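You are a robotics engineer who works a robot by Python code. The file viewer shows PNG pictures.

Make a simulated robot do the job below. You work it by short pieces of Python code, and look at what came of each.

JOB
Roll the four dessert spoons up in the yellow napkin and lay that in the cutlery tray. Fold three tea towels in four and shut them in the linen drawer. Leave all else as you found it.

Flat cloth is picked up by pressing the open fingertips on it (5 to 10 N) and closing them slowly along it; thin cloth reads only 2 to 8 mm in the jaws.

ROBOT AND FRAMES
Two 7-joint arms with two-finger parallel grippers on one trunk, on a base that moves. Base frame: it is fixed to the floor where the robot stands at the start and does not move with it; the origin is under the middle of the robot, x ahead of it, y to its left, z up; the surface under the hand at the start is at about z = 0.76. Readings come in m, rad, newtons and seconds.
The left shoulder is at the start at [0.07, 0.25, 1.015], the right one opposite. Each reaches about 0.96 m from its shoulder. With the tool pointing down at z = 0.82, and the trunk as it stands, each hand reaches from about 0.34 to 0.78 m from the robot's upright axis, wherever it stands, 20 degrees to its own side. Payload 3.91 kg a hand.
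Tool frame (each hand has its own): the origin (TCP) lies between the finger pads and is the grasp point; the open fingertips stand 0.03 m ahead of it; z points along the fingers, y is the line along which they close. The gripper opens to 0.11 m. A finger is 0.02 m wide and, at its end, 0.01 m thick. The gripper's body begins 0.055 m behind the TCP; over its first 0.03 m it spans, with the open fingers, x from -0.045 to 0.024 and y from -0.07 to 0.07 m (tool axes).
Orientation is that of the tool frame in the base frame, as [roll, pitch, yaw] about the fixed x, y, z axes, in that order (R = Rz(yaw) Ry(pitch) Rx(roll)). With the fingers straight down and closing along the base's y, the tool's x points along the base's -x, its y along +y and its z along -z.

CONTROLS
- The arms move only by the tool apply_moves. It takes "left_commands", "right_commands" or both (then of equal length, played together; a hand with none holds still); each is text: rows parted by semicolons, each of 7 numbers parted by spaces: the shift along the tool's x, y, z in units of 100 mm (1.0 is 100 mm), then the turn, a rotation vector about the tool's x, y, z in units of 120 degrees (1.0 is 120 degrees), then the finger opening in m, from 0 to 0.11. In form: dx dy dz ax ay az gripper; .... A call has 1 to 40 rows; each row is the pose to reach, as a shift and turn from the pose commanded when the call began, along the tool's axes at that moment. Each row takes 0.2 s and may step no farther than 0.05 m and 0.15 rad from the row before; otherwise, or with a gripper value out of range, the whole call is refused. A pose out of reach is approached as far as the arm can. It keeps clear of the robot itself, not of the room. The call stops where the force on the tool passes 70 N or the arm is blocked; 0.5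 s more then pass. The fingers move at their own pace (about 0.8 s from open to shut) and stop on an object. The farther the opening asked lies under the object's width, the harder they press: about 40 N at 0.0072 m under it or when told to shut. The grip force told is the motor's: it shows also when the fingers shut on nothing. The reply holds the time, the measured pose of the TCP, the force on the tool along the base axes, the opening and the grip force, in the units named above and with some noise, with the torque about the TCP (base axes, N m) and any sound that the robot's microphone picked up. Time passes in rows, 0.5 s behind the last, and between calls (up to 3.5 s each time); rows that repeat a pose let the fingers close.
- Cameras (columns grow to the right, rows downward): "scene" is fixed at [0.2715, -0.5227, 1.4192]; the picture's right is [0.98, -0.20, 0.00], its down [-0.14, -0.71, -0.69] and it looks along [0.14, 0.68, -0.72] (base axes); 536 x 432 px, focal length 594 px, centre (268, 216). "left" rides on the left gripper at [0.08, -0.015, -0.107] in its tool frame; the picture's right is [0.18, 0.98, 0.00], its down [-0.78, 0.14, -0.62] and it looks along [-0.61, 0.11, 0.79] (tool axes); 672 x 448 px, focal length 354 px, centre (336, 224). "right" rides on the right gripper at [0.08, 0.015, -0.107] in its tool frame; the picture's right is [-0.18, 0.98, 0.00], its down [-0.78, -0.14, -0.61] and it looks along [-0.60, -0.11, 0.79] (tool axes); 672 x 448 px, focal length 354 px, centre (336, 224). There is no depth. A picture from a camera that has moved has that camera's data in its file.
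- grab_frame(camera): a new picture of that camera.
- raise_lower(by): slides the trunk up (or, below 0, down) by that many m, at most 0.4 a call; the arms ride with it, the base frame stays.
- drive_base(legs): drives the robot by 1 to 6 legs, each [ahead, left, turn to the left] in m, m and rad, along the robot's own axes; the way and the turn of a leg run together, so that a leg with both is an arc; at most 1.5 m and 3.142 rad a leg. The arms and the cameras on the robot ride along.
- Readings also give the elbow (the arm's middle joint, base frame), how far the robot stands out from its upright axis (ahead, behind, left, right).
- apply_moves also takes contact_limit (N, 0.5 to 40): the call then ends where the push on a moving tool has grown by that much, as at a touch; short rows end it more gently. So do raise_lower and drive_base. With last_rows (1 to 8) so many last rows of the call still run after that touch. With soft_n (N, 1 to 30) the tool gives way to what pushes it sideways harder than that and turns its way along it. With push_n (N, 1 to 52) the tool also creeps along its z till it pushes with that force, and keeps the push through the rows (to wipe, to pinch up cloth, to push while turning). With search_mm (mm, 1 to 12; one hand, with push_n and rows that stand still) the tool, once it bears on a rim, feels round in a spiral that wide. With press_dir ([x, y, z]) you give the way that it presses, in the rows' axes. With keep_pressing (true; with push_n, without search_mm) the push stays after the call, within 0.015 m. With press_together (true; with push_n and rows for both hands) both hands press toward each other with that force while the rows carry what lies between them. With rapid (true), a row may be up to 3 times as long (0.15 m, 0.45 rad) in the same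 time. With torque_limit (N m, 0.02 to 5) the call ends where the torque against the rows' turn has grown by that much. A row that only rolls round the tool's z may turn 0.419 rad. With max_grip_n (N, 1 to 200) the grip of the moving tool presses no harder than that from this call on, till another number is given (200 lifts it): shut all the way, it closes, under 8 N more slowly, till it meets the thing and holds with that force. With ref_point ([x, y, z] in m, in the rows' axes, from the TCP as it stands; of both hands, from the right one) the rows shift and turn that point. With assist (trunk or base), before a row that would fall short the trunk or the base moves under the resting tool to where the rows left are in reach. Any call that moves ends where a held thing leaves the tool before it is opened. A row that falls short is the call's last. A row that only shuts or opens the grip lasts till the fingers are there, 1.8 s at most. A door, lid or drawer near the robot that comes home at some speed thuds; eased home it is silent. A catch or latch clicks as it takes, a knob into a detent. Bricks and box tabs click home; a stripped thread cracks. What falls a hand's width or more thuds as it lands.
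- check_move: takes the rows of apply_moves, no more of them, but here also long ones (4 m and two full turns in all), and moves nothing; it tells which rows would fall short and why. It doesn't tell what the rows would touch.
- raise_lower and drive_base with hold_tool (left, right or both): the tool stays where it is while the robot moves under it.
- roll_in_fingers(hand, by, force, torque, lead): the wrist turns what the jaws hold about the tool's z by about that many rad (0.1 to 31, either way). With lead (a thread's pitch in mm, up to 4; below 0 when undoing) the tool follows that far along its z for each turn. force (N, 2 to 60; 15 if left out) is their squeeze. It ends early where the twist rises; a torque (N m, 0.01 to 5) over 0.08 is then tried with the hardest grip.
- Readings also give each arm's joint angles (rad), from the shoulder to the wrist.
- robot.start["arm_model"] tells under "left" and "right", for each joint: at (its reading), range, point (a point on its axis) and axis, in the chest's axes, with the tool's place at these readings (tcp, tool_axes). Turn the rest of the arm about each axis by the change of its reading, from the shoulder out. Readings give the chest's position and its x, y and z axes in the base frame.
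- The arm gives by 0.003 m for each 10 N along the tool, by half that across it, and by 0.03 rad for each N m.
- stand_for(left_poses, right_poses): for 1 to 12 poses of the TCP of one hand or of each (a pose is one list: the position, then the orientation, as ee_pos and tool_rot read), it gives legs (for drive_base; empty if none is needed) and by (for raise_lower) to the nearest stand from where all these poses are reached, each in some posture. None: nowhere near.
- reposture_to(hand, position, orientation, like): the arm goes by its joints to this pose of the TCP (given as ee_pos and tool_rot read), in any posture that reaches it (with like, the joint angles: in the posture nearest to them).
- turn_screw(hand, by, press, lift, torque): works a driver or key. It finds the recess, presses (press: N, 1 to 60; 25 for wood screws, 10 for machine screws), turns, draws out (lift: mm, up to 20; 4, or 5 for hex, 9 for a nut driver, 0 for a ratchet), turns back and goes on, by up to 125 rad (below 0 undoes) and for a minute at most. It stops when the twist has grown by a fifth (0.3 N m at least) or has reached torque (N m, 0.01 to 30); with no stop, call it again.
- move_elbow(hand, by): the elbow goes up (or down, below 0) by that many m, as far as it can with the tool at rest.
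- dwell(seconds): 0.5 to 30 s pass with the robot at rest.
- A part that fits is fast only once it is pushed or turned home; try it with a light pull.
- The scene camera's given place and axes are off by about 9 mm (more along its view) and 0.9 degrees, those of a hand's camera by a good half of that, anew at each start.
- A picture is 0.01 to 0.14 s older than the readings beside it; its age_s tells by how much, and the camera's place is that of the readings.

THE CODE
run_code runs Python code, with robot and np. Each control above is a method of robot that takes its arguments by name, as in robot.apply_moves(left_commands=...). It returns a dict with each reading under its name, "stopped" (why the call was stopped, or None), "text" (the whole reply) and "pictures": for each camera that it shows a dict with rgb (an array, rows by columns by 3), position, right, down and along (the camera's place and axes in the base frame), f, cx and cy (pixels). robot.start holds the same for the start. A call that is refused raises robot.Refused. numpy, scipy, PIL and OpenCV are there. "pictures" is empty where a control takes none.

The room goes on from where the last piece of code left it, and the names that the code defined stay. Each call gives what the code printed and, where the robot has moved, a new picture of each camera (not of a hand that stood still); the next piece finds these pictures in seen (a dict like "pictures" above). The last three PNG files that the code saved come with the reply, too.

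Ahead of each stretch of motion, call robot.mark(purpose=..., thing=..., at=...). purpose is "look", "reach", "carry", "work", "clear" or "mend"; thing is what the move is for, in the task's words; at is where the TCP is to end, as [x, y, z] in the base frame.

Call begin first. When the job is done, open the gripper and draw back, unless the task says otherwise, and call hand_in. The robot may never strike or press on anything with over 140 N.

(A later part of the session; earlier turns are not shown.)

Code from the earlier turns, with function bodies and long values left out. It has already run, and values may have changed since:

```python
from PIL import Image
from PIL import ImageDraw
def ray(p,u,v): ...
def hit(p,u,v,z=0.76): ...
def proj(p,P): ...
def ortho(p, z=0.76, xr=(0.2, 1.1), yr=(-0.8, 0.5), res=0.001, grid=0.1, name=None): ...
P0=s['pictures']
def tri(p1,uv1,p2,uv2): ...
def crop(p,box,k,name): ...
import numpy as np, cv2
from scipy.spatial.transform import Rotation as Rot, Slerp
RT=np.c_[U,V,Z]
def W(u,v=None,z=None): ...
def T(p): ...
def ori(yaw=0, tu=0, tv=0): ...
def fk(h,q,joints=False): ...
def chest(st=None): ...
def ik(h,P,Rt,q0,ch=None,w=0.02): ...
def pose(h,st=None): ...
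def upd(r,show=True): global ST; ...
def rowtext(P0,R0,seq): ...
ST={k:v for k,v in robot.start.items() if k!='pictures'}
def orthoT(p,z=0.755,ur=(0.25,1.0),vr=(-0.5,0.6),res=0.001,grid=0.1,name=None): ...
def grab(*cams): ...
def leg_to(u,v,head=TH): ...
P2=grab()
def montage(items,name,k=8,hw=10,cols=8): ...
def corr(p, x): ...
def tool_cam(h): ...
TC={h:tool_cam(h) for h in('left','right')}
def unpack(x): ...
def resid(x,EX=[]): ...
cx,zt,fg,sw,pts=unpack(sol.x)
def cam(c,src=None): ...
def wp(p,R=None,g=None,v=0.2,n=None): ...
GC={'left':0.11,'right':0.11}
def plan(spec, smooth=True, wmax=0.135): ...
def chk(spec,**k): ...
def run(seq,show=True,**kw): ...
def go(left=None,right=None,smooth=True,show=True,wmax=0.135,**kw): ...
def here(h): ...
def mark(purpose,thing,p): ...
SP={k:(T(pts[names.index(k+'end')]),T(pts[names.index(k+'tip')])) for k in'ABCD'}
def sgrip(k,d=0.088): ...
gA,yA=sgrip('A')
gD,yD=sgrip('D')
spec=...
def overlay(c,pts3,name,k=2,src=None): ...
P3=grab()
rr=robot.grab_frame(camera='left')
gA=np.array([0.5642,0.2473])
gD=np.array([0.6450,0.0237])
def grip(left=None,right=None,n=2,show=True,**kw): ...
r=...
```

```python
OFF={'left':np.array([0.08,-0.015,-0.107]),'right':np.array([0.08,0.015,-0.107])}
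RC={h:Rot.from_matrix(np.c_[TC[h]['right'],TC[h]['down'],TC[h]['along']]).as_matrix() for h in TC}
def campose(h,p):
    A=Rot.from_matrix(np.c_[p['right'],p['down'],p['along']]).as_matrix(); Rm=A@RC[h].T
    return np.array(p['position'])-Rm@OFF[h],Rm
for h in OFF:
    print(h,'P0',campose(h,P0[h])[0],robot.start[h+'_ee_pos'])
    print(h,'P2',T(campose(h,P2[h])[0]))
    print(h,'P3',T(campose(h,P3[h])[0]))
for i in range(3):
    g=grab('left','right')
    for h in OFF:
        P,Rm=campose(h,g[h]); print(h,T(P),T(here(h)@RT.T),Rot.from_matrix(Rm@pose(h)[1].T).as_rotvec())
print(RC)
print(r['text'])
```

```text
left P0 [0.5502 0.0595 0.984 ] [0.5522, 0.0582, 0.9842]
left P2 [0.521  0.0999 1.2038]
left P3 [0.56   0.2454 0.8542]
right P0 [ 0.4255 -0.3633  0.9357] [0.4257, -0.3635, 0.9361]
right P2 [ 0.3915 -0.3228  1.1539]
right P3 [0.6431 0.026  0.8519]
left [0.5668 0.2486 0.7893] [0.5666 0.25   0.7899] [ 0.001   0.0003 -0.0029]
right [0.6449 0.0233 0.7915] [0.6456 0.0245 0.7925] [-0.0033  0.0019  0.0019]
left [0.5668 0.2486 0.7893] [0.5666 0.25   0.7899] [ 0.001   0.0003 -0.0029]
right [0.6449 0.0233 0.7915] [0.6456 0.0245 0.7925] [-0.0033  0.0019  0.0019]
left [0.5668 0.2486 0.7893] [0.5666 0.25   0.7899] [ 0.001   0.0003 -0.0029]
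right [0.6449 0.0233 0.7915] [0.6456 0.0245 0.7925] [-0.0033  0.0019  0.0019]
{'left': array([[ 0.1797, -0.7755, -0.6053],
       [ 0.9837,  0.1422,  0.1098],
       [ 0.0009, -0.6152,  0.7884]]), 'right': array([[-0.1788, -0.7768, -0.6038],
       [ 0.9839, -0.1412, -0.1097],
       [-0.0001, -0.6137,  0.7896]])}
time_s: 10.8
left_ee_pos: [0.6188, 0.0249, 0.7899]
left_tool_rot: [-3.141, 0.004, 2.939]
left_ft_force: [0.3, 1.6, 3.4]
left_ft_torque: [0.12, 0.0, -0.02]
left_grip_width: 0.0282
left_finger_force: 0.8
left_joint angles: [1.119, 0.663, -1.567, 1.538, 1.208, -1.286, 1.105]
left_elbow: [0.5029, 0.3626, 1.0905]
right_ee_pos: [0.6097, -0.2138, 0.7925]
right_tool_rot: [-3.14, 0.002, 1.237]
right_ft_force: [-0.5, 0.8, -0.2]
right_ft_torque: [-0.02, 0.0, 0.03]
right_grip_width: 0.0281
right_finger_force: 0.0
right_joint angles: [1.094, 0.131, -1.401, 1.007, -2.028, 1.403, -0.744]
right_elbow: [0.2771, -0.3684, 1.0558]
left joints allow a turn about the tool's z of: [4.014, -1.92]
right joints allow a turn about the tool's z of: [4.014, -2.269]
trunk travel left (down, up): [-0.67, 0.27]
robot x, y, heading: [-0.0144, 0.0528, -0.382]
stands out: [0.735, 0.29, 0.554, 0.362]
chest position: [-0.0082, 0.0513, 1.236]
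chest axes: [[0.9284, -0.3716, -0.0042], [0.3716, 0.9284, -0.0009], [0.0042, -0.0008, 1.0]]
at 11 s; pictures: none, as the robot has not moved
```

```python
ZT=0.760
def meas(h,st=None):
    st=st or ST
    return np.array(st[h+'_ee_pos']),Rot.from_euler('xyz',st[h+'_tool_rot']).as_matrix()
CMD={h:meas(h) for h in OFF}
CMD['left']=(W(0.5664,0.2490,0.7888),CMD['left'][1]); CMD['right']=(W(0.6452,0.0239,0.792),CMD['right'][1])
def pose(h,st=None): return CMD[h] if st is None else meas(h,st)
def resync(hs=('left','right')):
    for h in hs: CMD[h]=meas(h)
def upd(r,show=True):
    global ST
    ST={**ST,**{k:v for k,v in r.items() if k not in('pictures',)}}
    if show:
        if r.get('stopped'): print('STOPPED:',r['stopped'])
        known=('time_s','left_','right_','trunk travel','robot x','stands out','chest ','left joints allow','right joints allow')
        for ln in r['text'].split('\n'):
            if ln.strip() and not ln.startswith(known): print('  >',ln)
        for h in('left','right'):
            if show is True or show==h:
                p,Rm=meas(h); x=T(Rm[:,0]); 
                print(h[0].upper(),'uvz',T(p),'zdir',T(Rm[:,2]).round(2),'yaw %.0f'%np.degrees(np.arctan2(-x[1],-x[0])),'w',ST[h+'_grip_width'],'gf',ST[h+'_finger_force'],'F',T(ST[h+'_ft_force']).round(1),'q',np.round(ST[h+'_joint angles'],2))
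    return r
def run(seq,show=True,**kw):
    n=len(next(iter(seq.values()))); parts=int(np.ceil(n/40)); b=np.linspace(0,n,parts+1).round().astype(int)
    for j in range(parts):
        r=robot.apply_moves(**{h+'_commands':rowtext(*CMD[h],seq[h][b[j]:b[j+1]]) for h in seq},**kw)
        sh=show if (j==parts-1 or r['stopped']) else False
        upd(r,(list(seq)[0] if len(seq)==1 else True) if sh is True else sh)
        for h in seq:
            P,Rm,g=seq[h][b[j+1]-1]; GC[h]=g; Pm,Rmm=meas(h); F=np.array(ST[h+'_ft_force'])
            if np.linalg.norm(F)>2.5: Pm=Pm-0.0003*F*np.abs(Rmm[:,2])
            e=Pm-P; er=Rot.from_matrix(Rmm@Rm.T).as_rotvec()
            if r['stopped'] or 'push_n' in kw or 'soft_n' in kw or np.linalg.norm(e)>0.009 or np.linalg.norm(er)>0.05:
                if not r['stopped'] and 'push_n' not in kw: print('  ! off by',h,T(e),er)
                CMD[h]=(Pm,Rmm)
                if r['stopped'] and ST[h+'_finger_force']<3: GC[h]=ST[h+'_grip_width']
            else: CMD[h]=(P+0.25*e,Rot.from_rotvec(0.25*er).as_matrix()@Rm)
        if r['stopped']: break
    return r
mark('reach','dessert spoons',[*gD,0.7925])
r=go(left=[wp([*gA,0.7925],g=0.014),wp([*gA,0.7925],g=0.0,n=2)],right=[wp([*gD,0.7925],g=0.014),wp([*gD,0.7925],g=0.0,n=2)])
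mark('carry','dessert spoons',[*gD,0.83])
r=go(left=[wp([*gA,0.83],v=0.08)],right=[wp([*gD,0.83],v=0.08)])
```

```text
L uvz [0.5658 0.2478 0.7911] zdir [ 0. -0. -1.] yaw 10 w 0.005 gf 40.0 F [-0.5 -1.1  0.7] q [ 1.12  0.66 -1.57  1.54  1.21 -1.29  1.11]
R uvz [0.6452 0.0233 0.7933] zdir [-0. -0. -1.] yaw -88 w 0.0057 gf 39.9 F [-0.5  0.5 -0.4] q [ 1.1   0.13 -1.4   1.01 -2.03  1.41 -0.74]
L uvz [0.5641 0.2483 0.8298] zdir [ 0.  0. -1.] yaw 10 w 0.005 gf 40.2 F [-0.4 -0.1 -0.2] q [ 1.18  0.69 -1.56  1.61  1.25 -1.34  1.13]
R uvz [0.6437 0.0243 0.8302] zdir [-0. -0. -1.] yaw -88 w 0.0057 gf 39.9 F [ 0.6  0.3 -0.9] q [ 1.14  0.16 -1.39  1.09 -2.    1.47 -0.71]
at 13 s; pictures: scene, right, left
```

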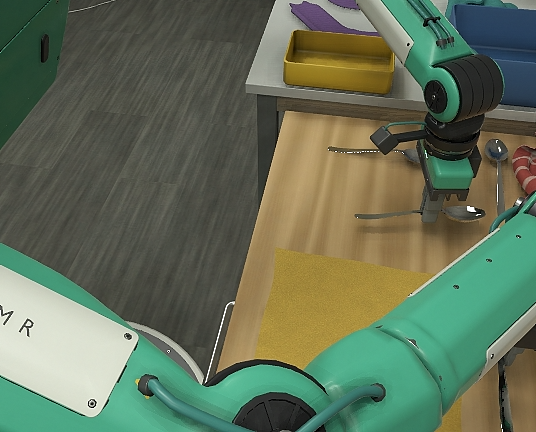

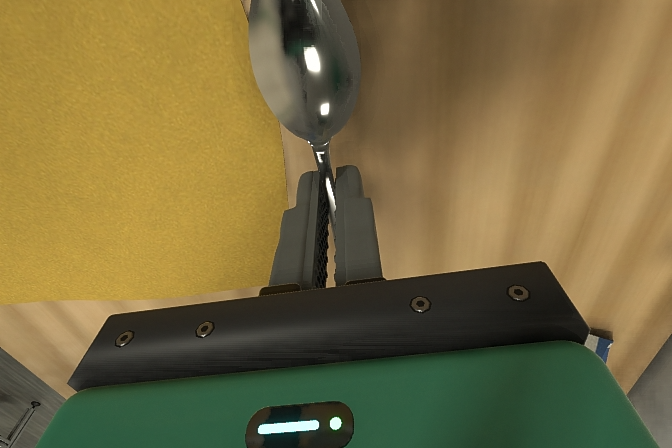

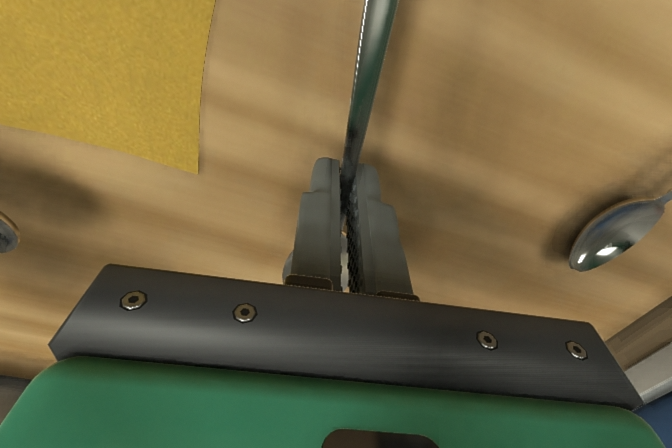

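```python
S0=cam('scene',P0)
print([T(hit(S0,*uv,0.761)) for uv in((276,248),(262,330),(237,409))])
US,VS=0.442,0.055
mark('carry','dessert spoons onto the yellow napkin',[US,VS,0.794])
r=go(right=[wp([US+0.02,VS-0.003,0.825],ori(-90),v=0.15),wp([US,VS,0.802],v=0.06)],left=[wp([0.50,0.33,0.84],ori(80)),wp([0.495,0.325,0.84],ori(90))])
r=go(right=[wp([US,VS,0.793],v=0.02)])
```

```text
[array([0.3505, 0.1822, 0.761 ]), array([0.3559, 0.0382, 0.761 ]), array([ 0.3466, -0.075 ,  0.761 ])]
L uvz [0.4954 0.3264 0.8411] zdir [-0. -0. -1.] yaw 90 w 0.005 gf 40.1 F [ 0.1  0.1 -1.3] q [ 1.04  0.94 -1.43  1.85  1.19 -1.37  2.49]
R uvz [0.4422 0.0546 0.801 ] zdir [ 0. -0. -1.] yaw -90 w 0.0057 gf 40.7 F [-0.8 -0.9 -0.8] q [ 0.95  0.3  -1.48  1.71 -2.18  1.55 -0.18]
R uvz [0.4423 0.0559 0.7935] zdir [ 0. -0. -1.] yaw -90 w 0.0057 gf 40.0 F [-0.3  0.1  4.8] q [ 0.94  0.29 -1.49  1.7  -2.18  1.54 -0.19]
at 17 s; pictures: scene, right, left
```

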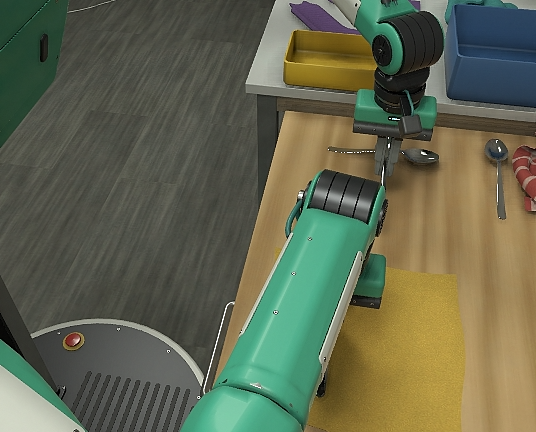

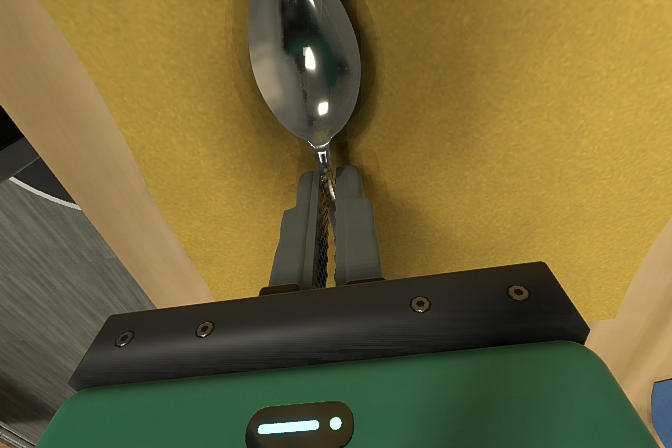

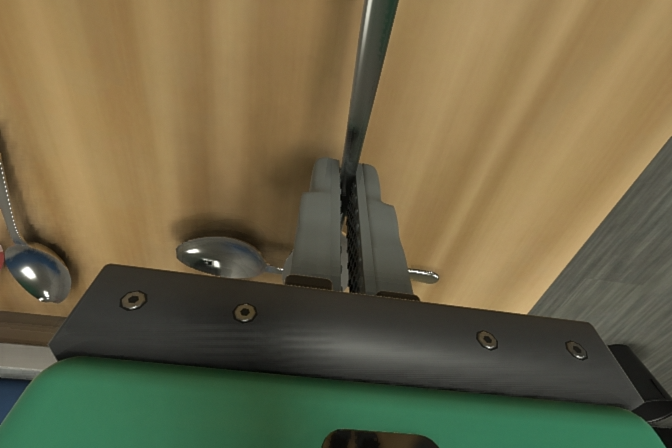

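```python
mark('clear','dessert spoon',[0.40,-0.22,0.88])
r=go(right=[wp([US,VS,0.7945],g=0.022,n=2),wp([US,VS,0.84],g=0.03,v=0.12),wp([0.43,-0.03,0.87])],show=False)
mark('carry','second dessert spoon onto the napkin',[US,VS,0.815])
r=go(right=[wp([0.40,-0.22,0.88]),wp([0.40,-0.22,0.88])],left=[wp([US+0.01,VS+0.06,0.835],ori(90),v=0.2),wp([US,VS,0.817],v=0.1)])
P4=grab()
orthoT(cam('scene'),z=0.768,ur=(0.3,0.7),vr=(-0.15,0.3),res=0.0005,grid=0.05,name='c1.png')
```

```text
L uvz [0.4421 0.0537 0.8164] zdir [ 0.01  0.   -1.  ] yaw 90 w 0.005 gf 39.7 F [ 0.6 -0.1  0.2] q [ 1.    0.37 -1.51  1.78  1.02 -1.53  2.98]
R uvz [ 0.4012 -0.2204  0.8804] zdir [ 0. -0. -1.] yaw -90 w 0.0299 gf 0.0 F [-0.2  0.   0.2] q [ 0.97  1.03 -1.36  2.17 -2.    1.48 -0.45]
at 23 s; pictures: scene, right, left, c1.png
```

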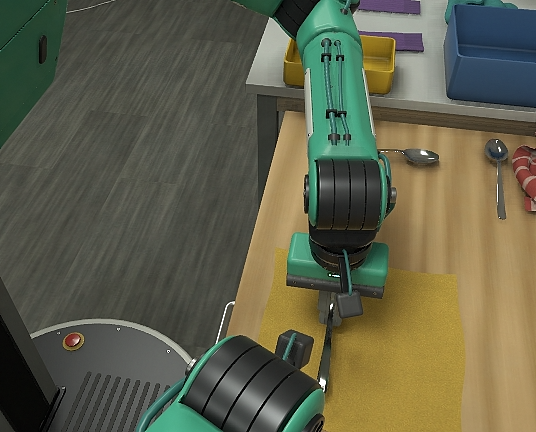

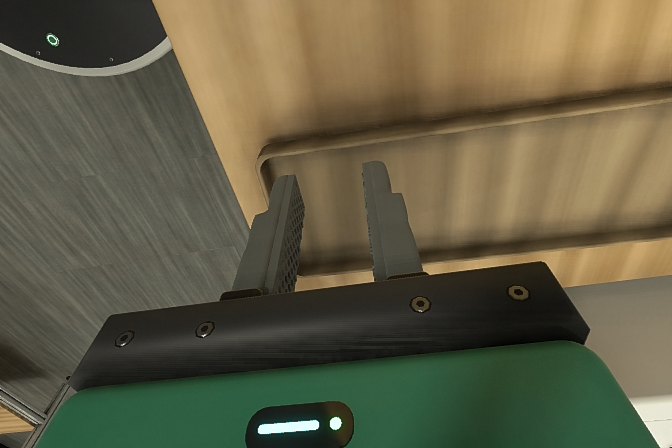

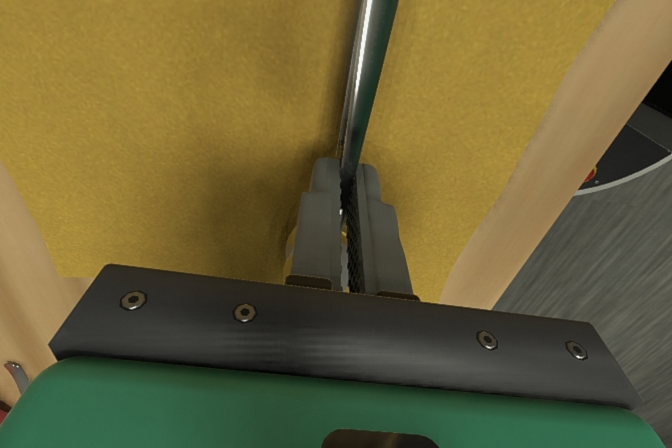

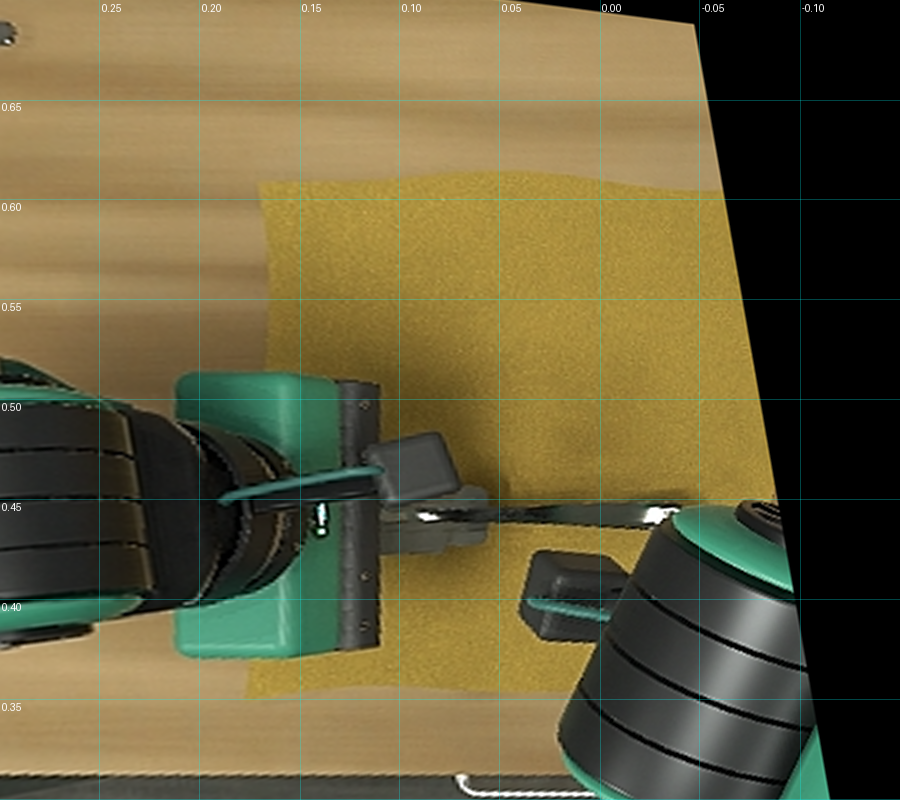

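```python
r=go(left=[wp([US,VS,0.795],v=0.015)],contact_limit=2.0,smooth=False)
```

```text
STOPPED: stopped in row 5 (left hand): the force on the tool changed by as much as was asked; the commanded pose now lies on the row's line, as far along as the tool got
  > stopped in row 5 (left hand): the force on the tool changed by as much as was asked; the commanded pose now lies on the row's line, as far along as the tool got
L uvz [0.4416 0.0549 0.8057] zdir [ 0.01  0.   -1.  ] yaw 90 w 0.005 gf 40.2 F [0.6 0.1 0.3] q [ 0.99  0.37 -1.52  1.77  1.   -1.52  2.98]
at 25 s; pictures: scene, left
```

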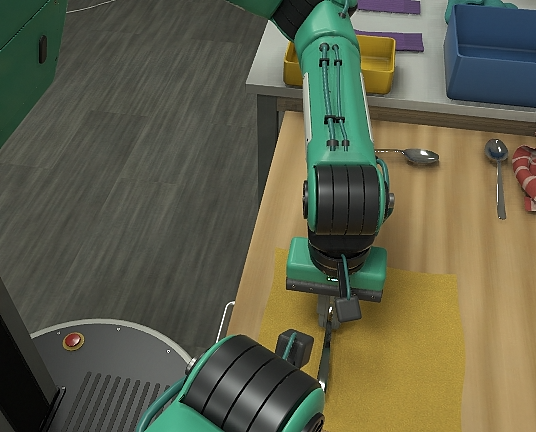

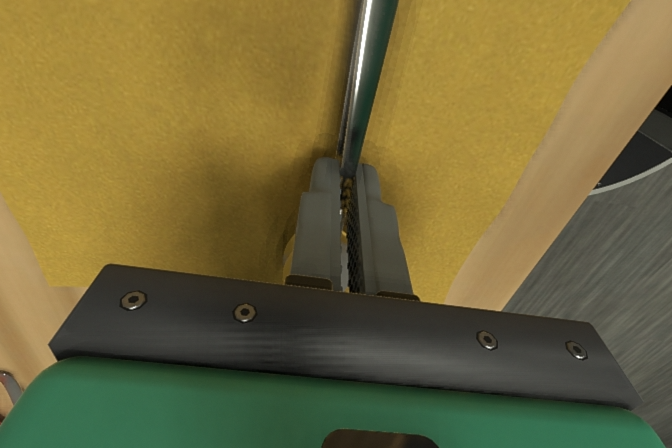

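```python
gB=np.array([0.5050,0.4275]); yB=-0.2
mark('clear','second dessert spoon',[US,VS,0.85])
r=go(left=[wp([US,VS,0.805],g=0.009,n=2),wp([US,VS,0.805],g=0.009),wp([US,VS,0.806],g=0.022,n=2),wp([US,VS,0.85],g=0.035,v=0.1)],smooth=False,show=False)
P5=grab()
mark('reach','third dessert spoon',[*gB,0.83])
r=go(left=[wp([gB[0],gB[1]-0.02,0.86],ori(yB+3),0.032),wp([*gB,0.83],ori(yB),v=0.1)])
P6=grab()
overlay('left',[[*gB,0.77],SP['B'][0],SP['B'][1]],'c2.png')
orthoT(cam('scene'),z=0.768,ur=(0.3,0.7),vr=(-0.15,0.3),res=0.0005,grid=0.05,name='c1.png')
Image.fromarray(P5['left']['rgb']).resize((1344,896),Image.LANCZOS).save('c3.png')
```

```text
L uvz [0.5054 0.4265 0.8313] zdir [-0.   -0.01 -1.  ] yaw -1 w 0.0331 gf 0.1 F [ 0.2  0.9 -0.2] q [ 1.15  1.09 -1.59  1.74  1.31 -1.22  0.7 ]
at 31 s; pictures: scene, left, c2.png, c1.png, c3.png
```

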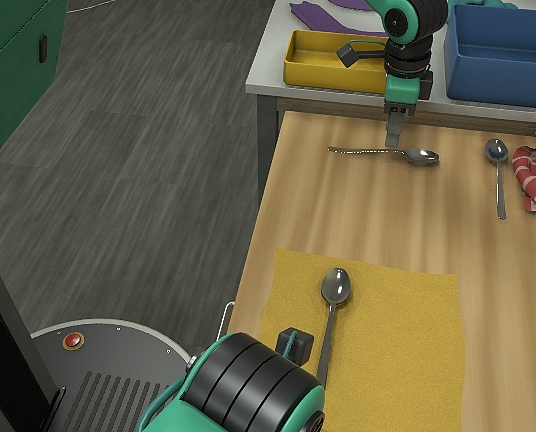

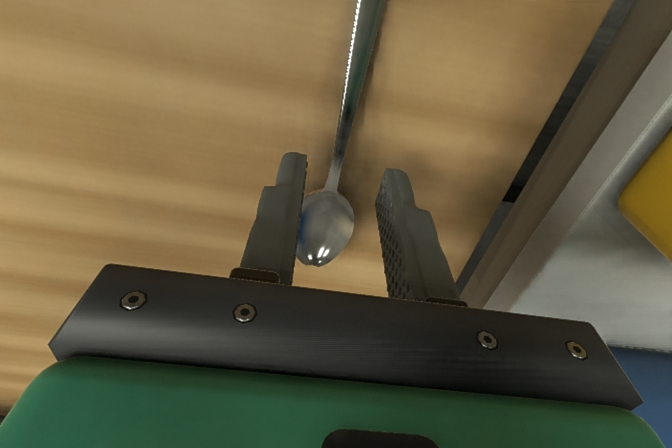

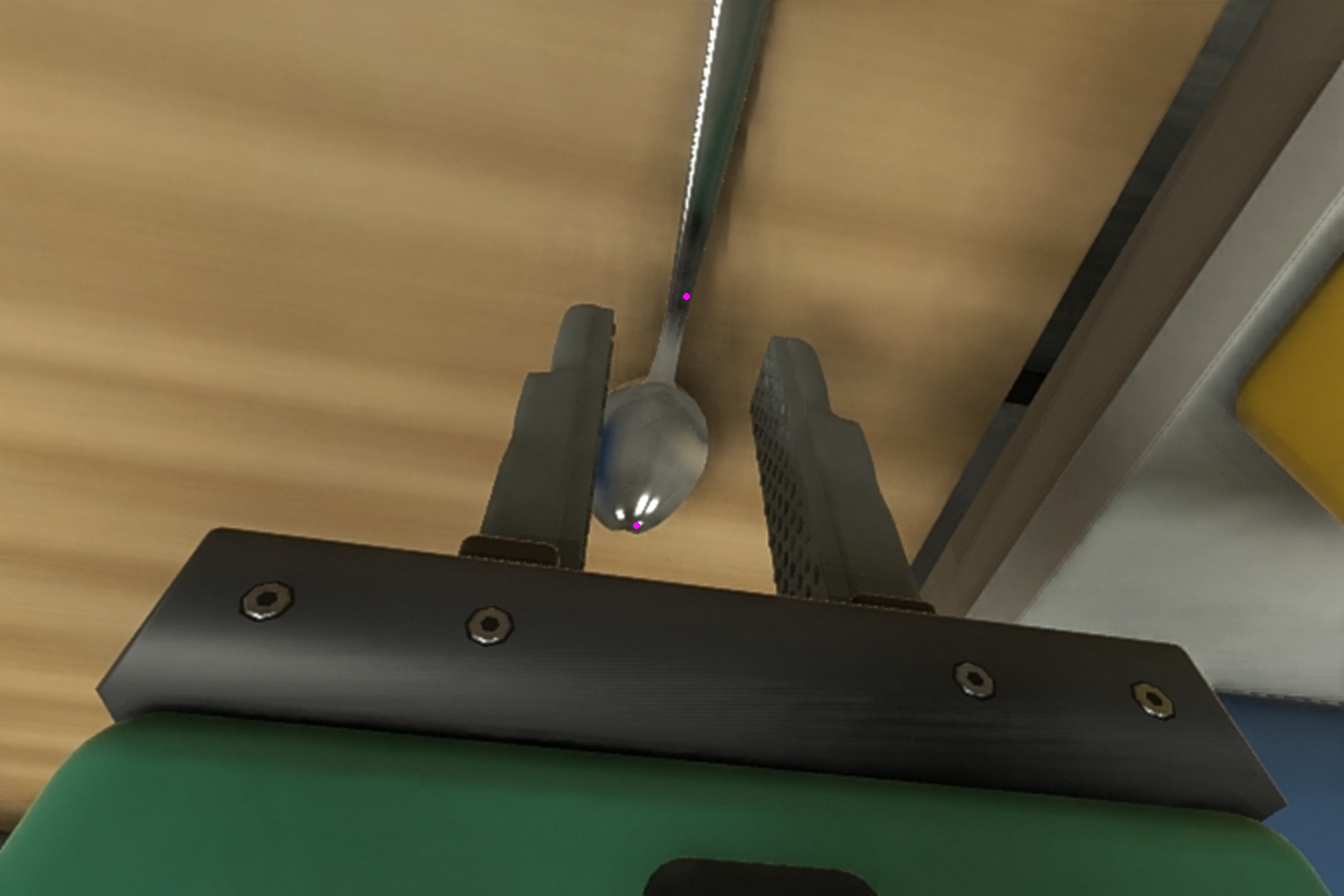

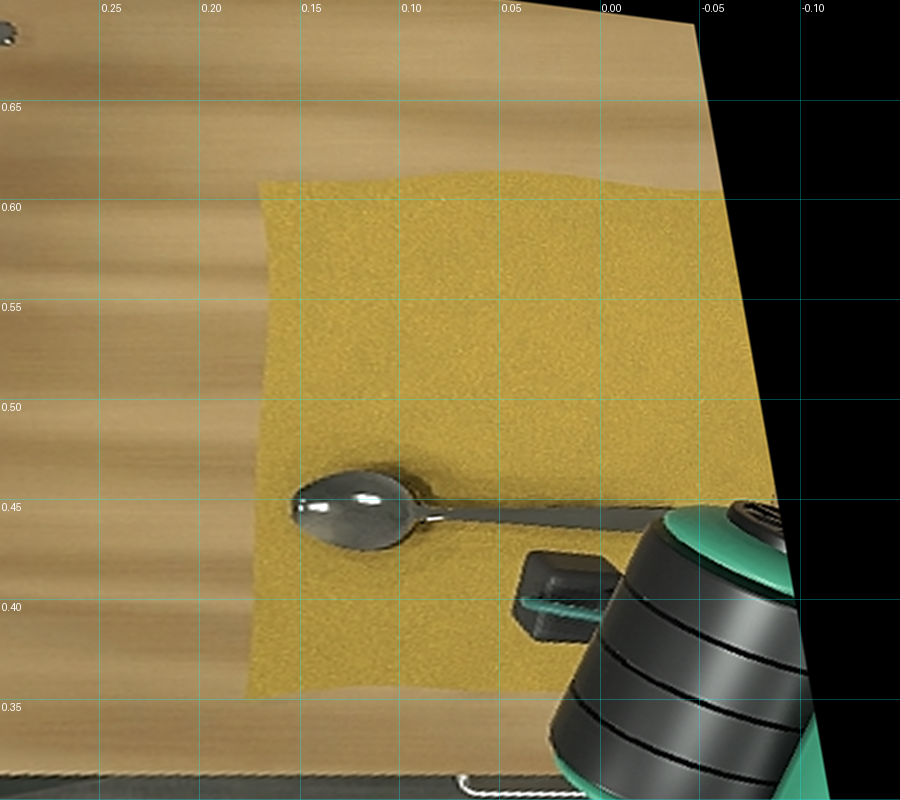

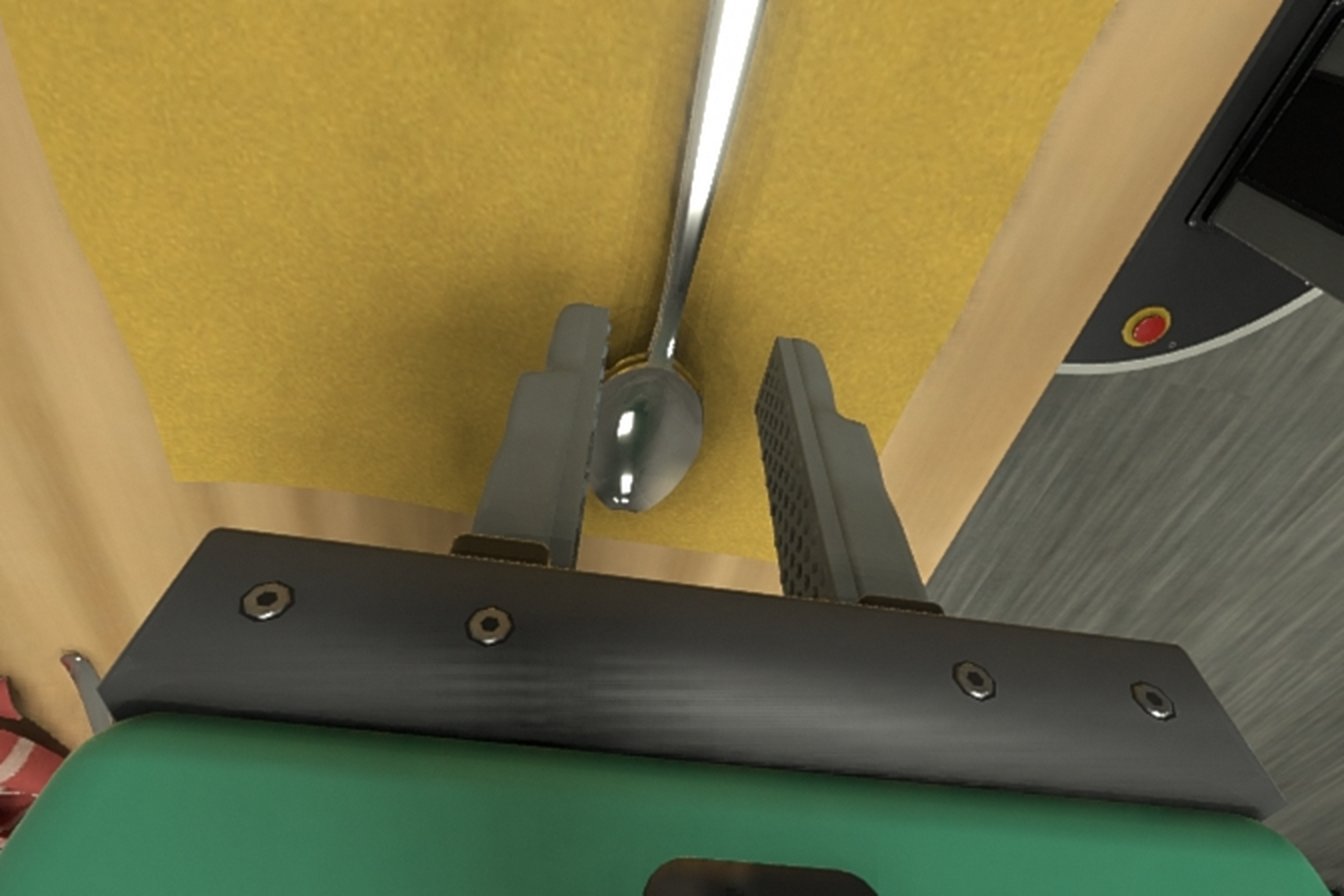

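```python
nk=T(hit(cam('left'),331,191,0.77)); print('neck',nk)
gB=np.array([nk[0]-0.0235,nk[1]])
mark('reach','third dessert spoon',[*gB,0.794])
r=go(left=[wp([*gB,0.805],ori(yB),0.026,v=0.1),wp([*gB,0.794],v=0.05),wp([*gB,0.794],g=0.012),wp([*gB,0.794],g=0.0,n=2)])
assert 0.003<ST['left_grip_width']<0.009
mark('carry','third dessert spoon onto the napkin',[US,VS,0.81])
r=go(left=[wp([*gB,0.825],v=0.1),wp([US+0.005,VS+0.04,0.842],ori(88)),wp([US,VS,0.823],ori(90),v=0.1)])
r=go(left=[wp([US,VS,0.803],v=0.015)],contact_limit=2.0,smooth=False)
```

```text
neck [0.5317 0.4254 0.77  ]
L uvz [0.5095 0.4249 0.7942] zdir [-0.01  0.   -1.  ] yaw -0 w 0.0052 gf 39.9 F [ 0.  -0.1 -0.3] q [ 1.1   1.04 -1.6   1.67  1.28 -1.18  0.69]
L uvz [0.4425 0.0536 0.8221] zdir [-0.  0. -1.] yaw 90 w 0.0052 gf 40.2 F [ 0.1 -0.3 -0.8] q [ 1.    0.37 -1.49  1.78  1.02 -1.55  2.96]
STOPPED: stopped in row 6 (left hand): the force on the tool changed by as much as was asked; the commanded pose now lies on the row's line, as far along as the tool got
  > stopped in row 6 (left hand): the force on the tool changed by as much as was asked; the commanded pose now lies on the row's line, as far along as the tool got
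L uvz [0.442  0.0551 0.8121] zdir [-0.  0. -1.] yaw 90 w 0.0052 gf 39.7 F [-1.  -0.4  0.2] q [ 0.98  0.37 -1.49  1.77  1.   -1.54  2.96]
at 39 s; pictures: scene, left
```

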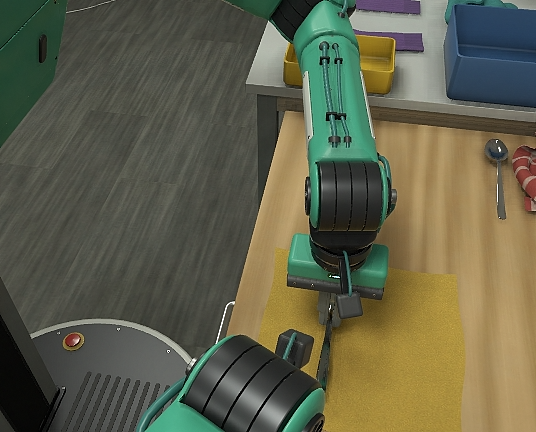

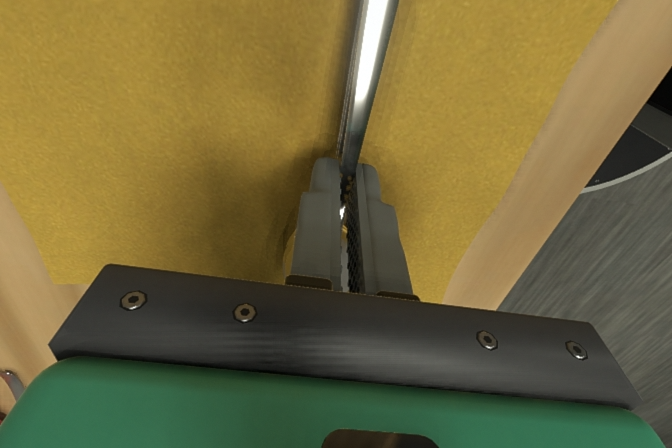

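```python
gC=np.array([0.689,0.407]); yC=89.7-180
mark('clear','third dessert spoon',[US,VS,0.855])
r=go(left=[wp([US,VS,0.8115],g=0.009,n=2),wp([US,VS,0.8115],g=0.009),wp([US,VS,0.812],g=0.022,n=2),wp([US,VS,0.855],g=0.03,v=0.1)],smooth=False,show=False)
P5=grab()
mark('reach','fourth dessert spoon',[*gC,0.85])
sp={'left':[wp([0.56,0.24,0.91],ori(0),0.03),wp([gC[0]-0.005,gC[1]-0.01,0.88],ori(yC+8),0.024),wp([*gC,0.85],ori(yC),v=0.1)]}
chk(sp)
r=go(**sp)
P6=grab()
overlay('left',[[*gC,0.77],SP['C'][0],SP['C'][1]],'c2.png')
orthoT(cam('scene'),z=0.768,ur=(0.3,0.7),vr=(-0.15,0.3),res=0.0005,grid=0.05,name='c1.png')
Image.fromarray(P5['left']['rgb']).resize((1344,896),Image.LANCZOS).save('c3.png')
```

```text
25 rows: left hand would fall short: row 25 (row 25: joint 7 at its end (1 is at the shoulder); short by 0.002 m and 0.96 rad; another posture of the arm reaches the last pose; with assist the robot looks for a place from which the rows are in reach)
L uvz [0.6903 0.4094 0.8492] zdir [ 0. -0. -1.] yaw -90 w 0.0242 gf 0.0 F [ 0.7 -0.4 -0.6] q [ 1.27  0.68 -1.55  1.06  1.45 -1.3  -1.18]
at 47 s; pictures: scene, left, c2.png, c1.png, c3.png
```

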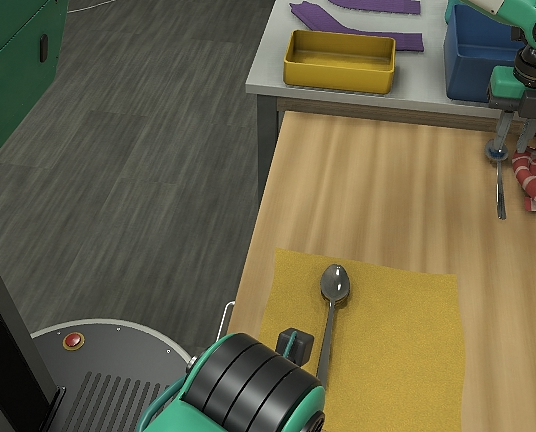

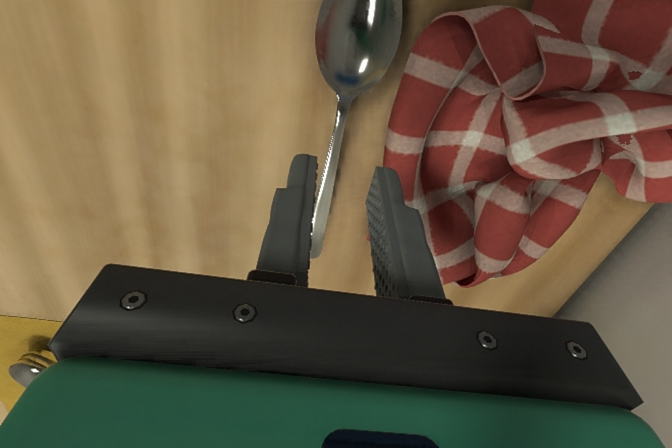

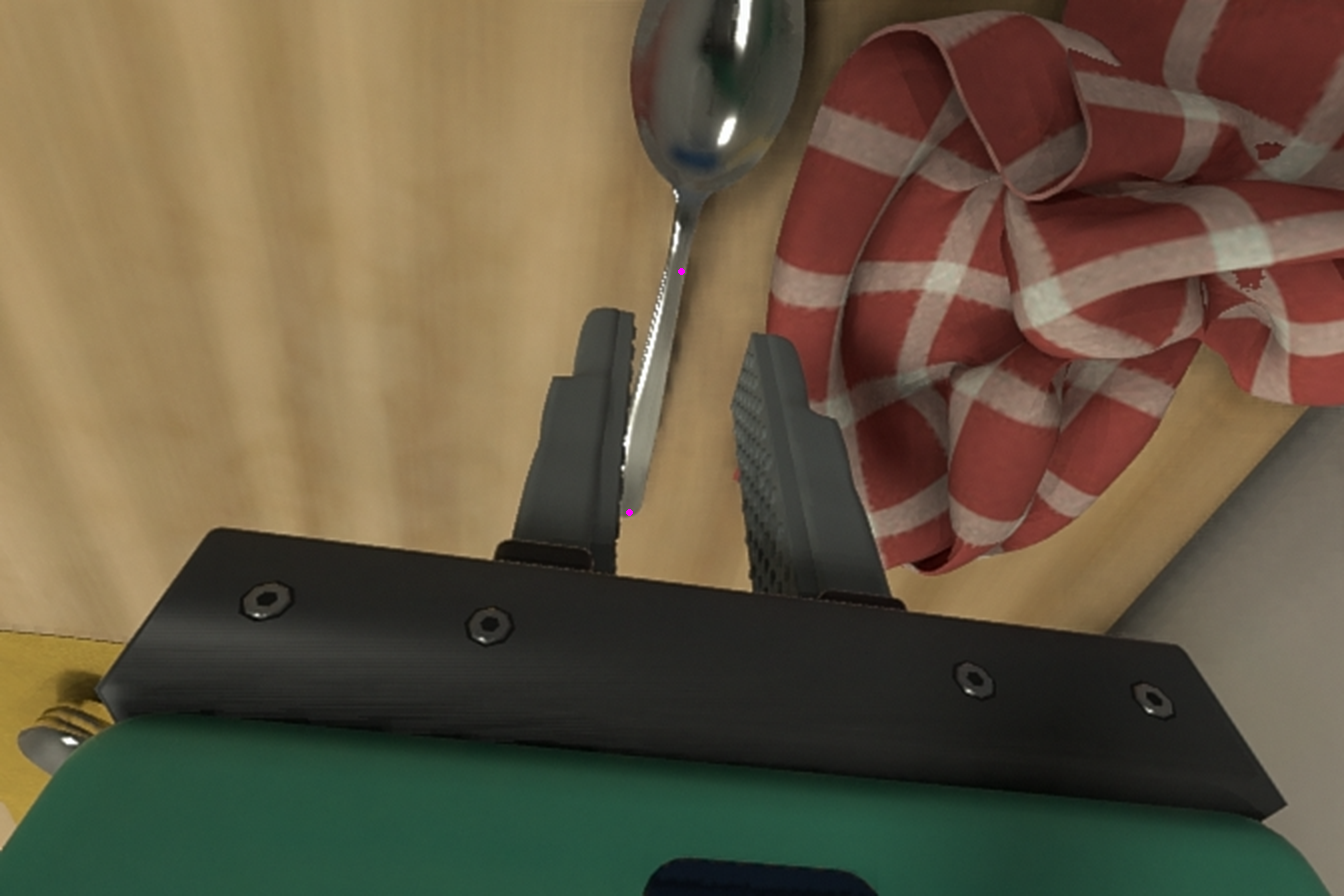

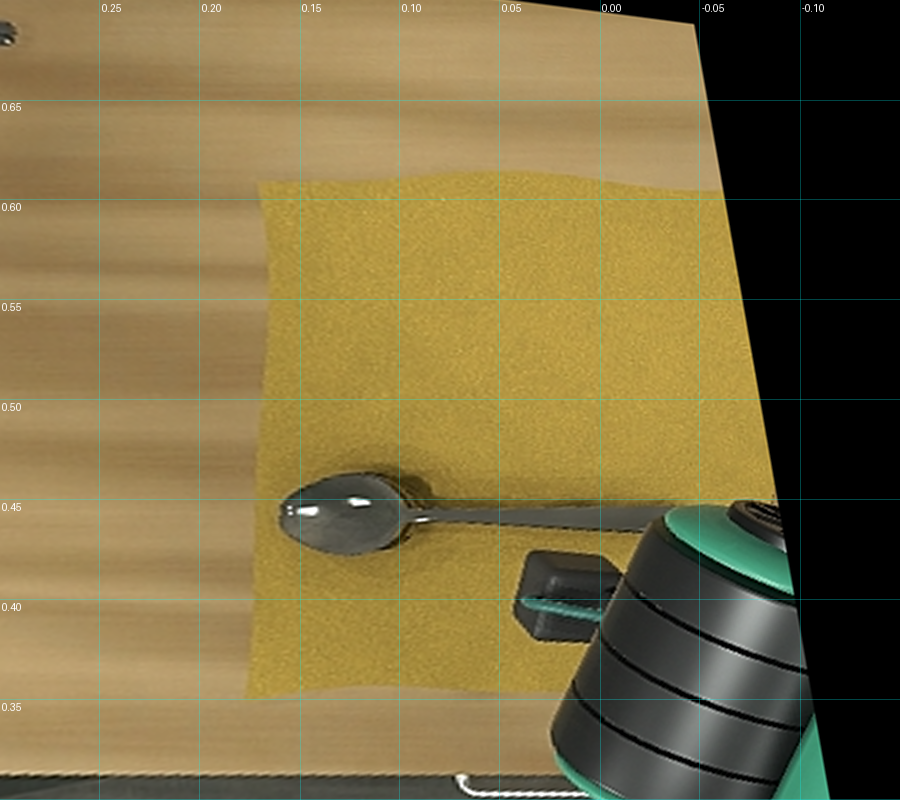

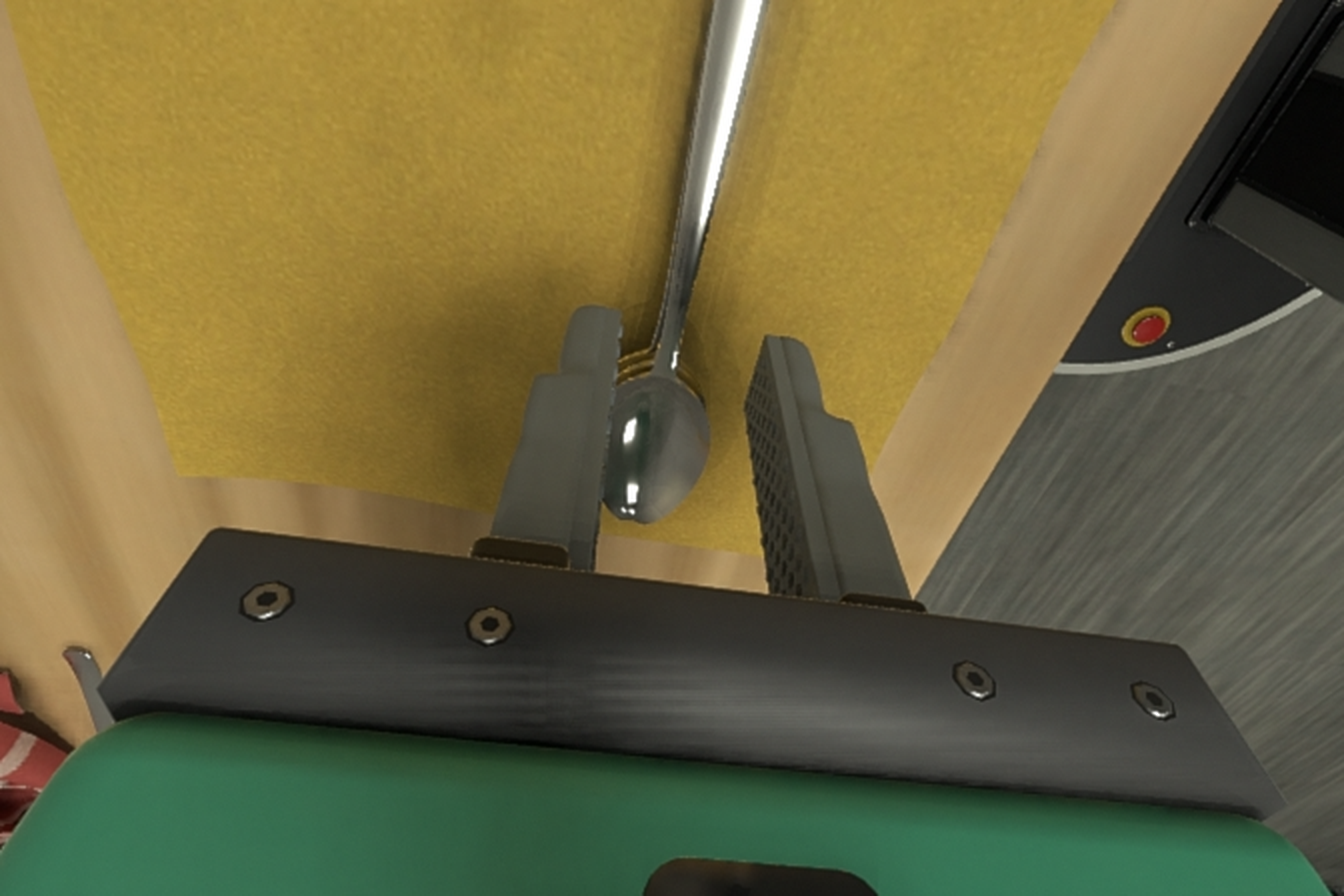

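```python
nk=T(hit(cam('left'),345.5,97,0.771)); print('neck',nk)
gC=np.array([nk[0]-0.0003,nk[1]-0.0235])
mark('reach','fourth dessert spoon',[*gC,0.794])
r=go(left=[wp([*gC,0.805],ori(yC),0.02,v=0.1),wp([*gC,0.794],v=0.05),wp([*gC,0.794],g=0.011),wp([*gC,0.794],g=0.0,n=2)])
assert 0.003<ST['left_grip_width']<0.009
mark('carry','fourth dessert spoon onto the napkin',[US,VS,0.818])
r=go(left=[wp([gC[0]-0.005,gC[1],0.825],v=0.1),wp([US+0.02,VS+0.03,0.848],ori(-90)),wp([US,VS,0.83],ori(-90),v=0.1)])
r=go(left=[wp([US,VS,0.81],v=0.015)],contact_limit=2.0,smooth=False)
```

```text
neck [0.6876 0.4288 0.771 ]
L uvz [0.6863 0.408  0.7922] zdir [-0. -0. -1.] yaw -90 w 0.0057 gf 35.0 F [-0.8  0.4  1.2] q [ 1.19  0.64 -1.55  0.97  1.43 -1.23 -1.22]
L uvz [0.4424 0.0537 0.8314] zdir [-0. -0. -1.] yaw -90 w 0.0057 gf 34.4 F [ 0.3 -0.5 -0.8] q [ 1.17  0.37 -1.67  1.79  1.15 -1.42 -0.08]
STOPPED: stopped in row 7 (left hand): the force on the tool changed by as much as was asked; the commanded pose now lies on the row's line, as far along as the tool got
  > stopped in row 7 (left hand): the force on the tool changed by as much as was asked; the commanded pose now lies on the row's line, as far along as the tool got
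L uvz [0.4424 0.0535 0.8142] zdir [-0. -0. -1.] yaw -90 w 0.0057 gf 34.9 F [ 0.8 -0.7  1. ] q [ 1.15  0.36 -1.68  1.77  1.12 -1.4  -0.09]
at 54 s; pictures: scene, left
```

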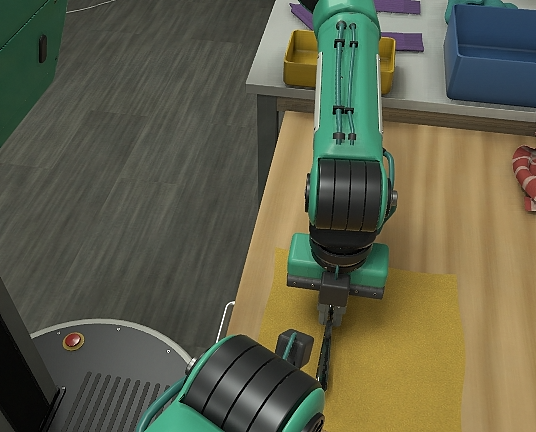

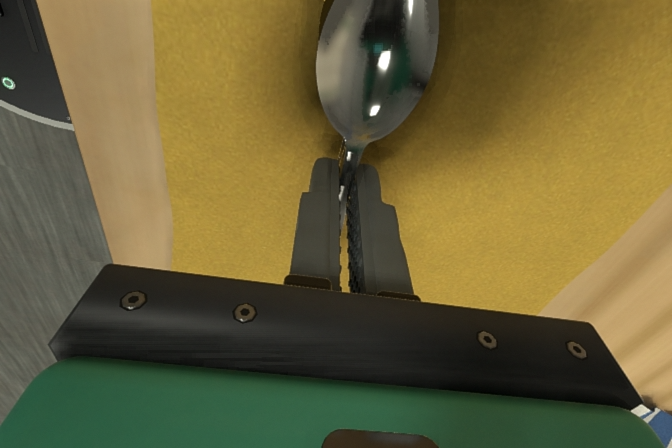

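```python
mark('clear','fourth dessert spoon',[US,VS,0.85])
r=go(left=[wp([US,0.054,0.814],g=0.009,n=2),wp([US,0.054,0.814],g=0.009),wp([US,0.054,0.8145],g=0.022,n=2),wp([US,0.054,0.85],g=0.03,v=0.1)],smooth=False,show=False)
P5=grab()
mark('reach','near edge of the yellow napkin',[0.374,0.145,0.82])
r=go(left=[wp([0.385,0.14,0.85],ori(-90),0.03,v=0.15),wp([0.375,0.145,0.825],v=0.1)],right=[wp([0.38,-0.09,0.86],ori(-90),0.03),wp([0.371,-0.045,0.825],v=0.12)])
P6=grab()
orthoT(cam('left'),z=0.762,ur=(0.3,0.52),vr=(-0.1,0.22),res=0.0003,grid=0.01*2,name='c1.png')
orthoT(cam('right'),z=0.762,ur=(0.3,0.52),vr=(-0.1,0.22),res=0.0003,grid=0.01*2,name='c2.png')
Image.fromarray(P5['left']['rgb']).resize((1344,896),Image.LANCZOS).save('c3.png')
```

```text
L uvz [0.3732 0.1471 0.8263] zdir [-0. -0. -1.] yaw -90 w 0.0299 gf 0.1 F [-0.9 -0.  -0.9] q [ 1.13  0.62 -1.72  2.09  1.05 -1.41 -0.02]
R uvz [ 0.3732 -0.0453  0.8252] zdir [ 0. -0. -1.] yaw -90 w 0.0299 gf 0.1 F [0.4 0.1 0. ] q [ 0.9   0.58 -1.47  2.07 -2.2   1.59 -0.12]
at 59 s; pictures: scene, right, left, c1.png, c2.png, c3.png
```

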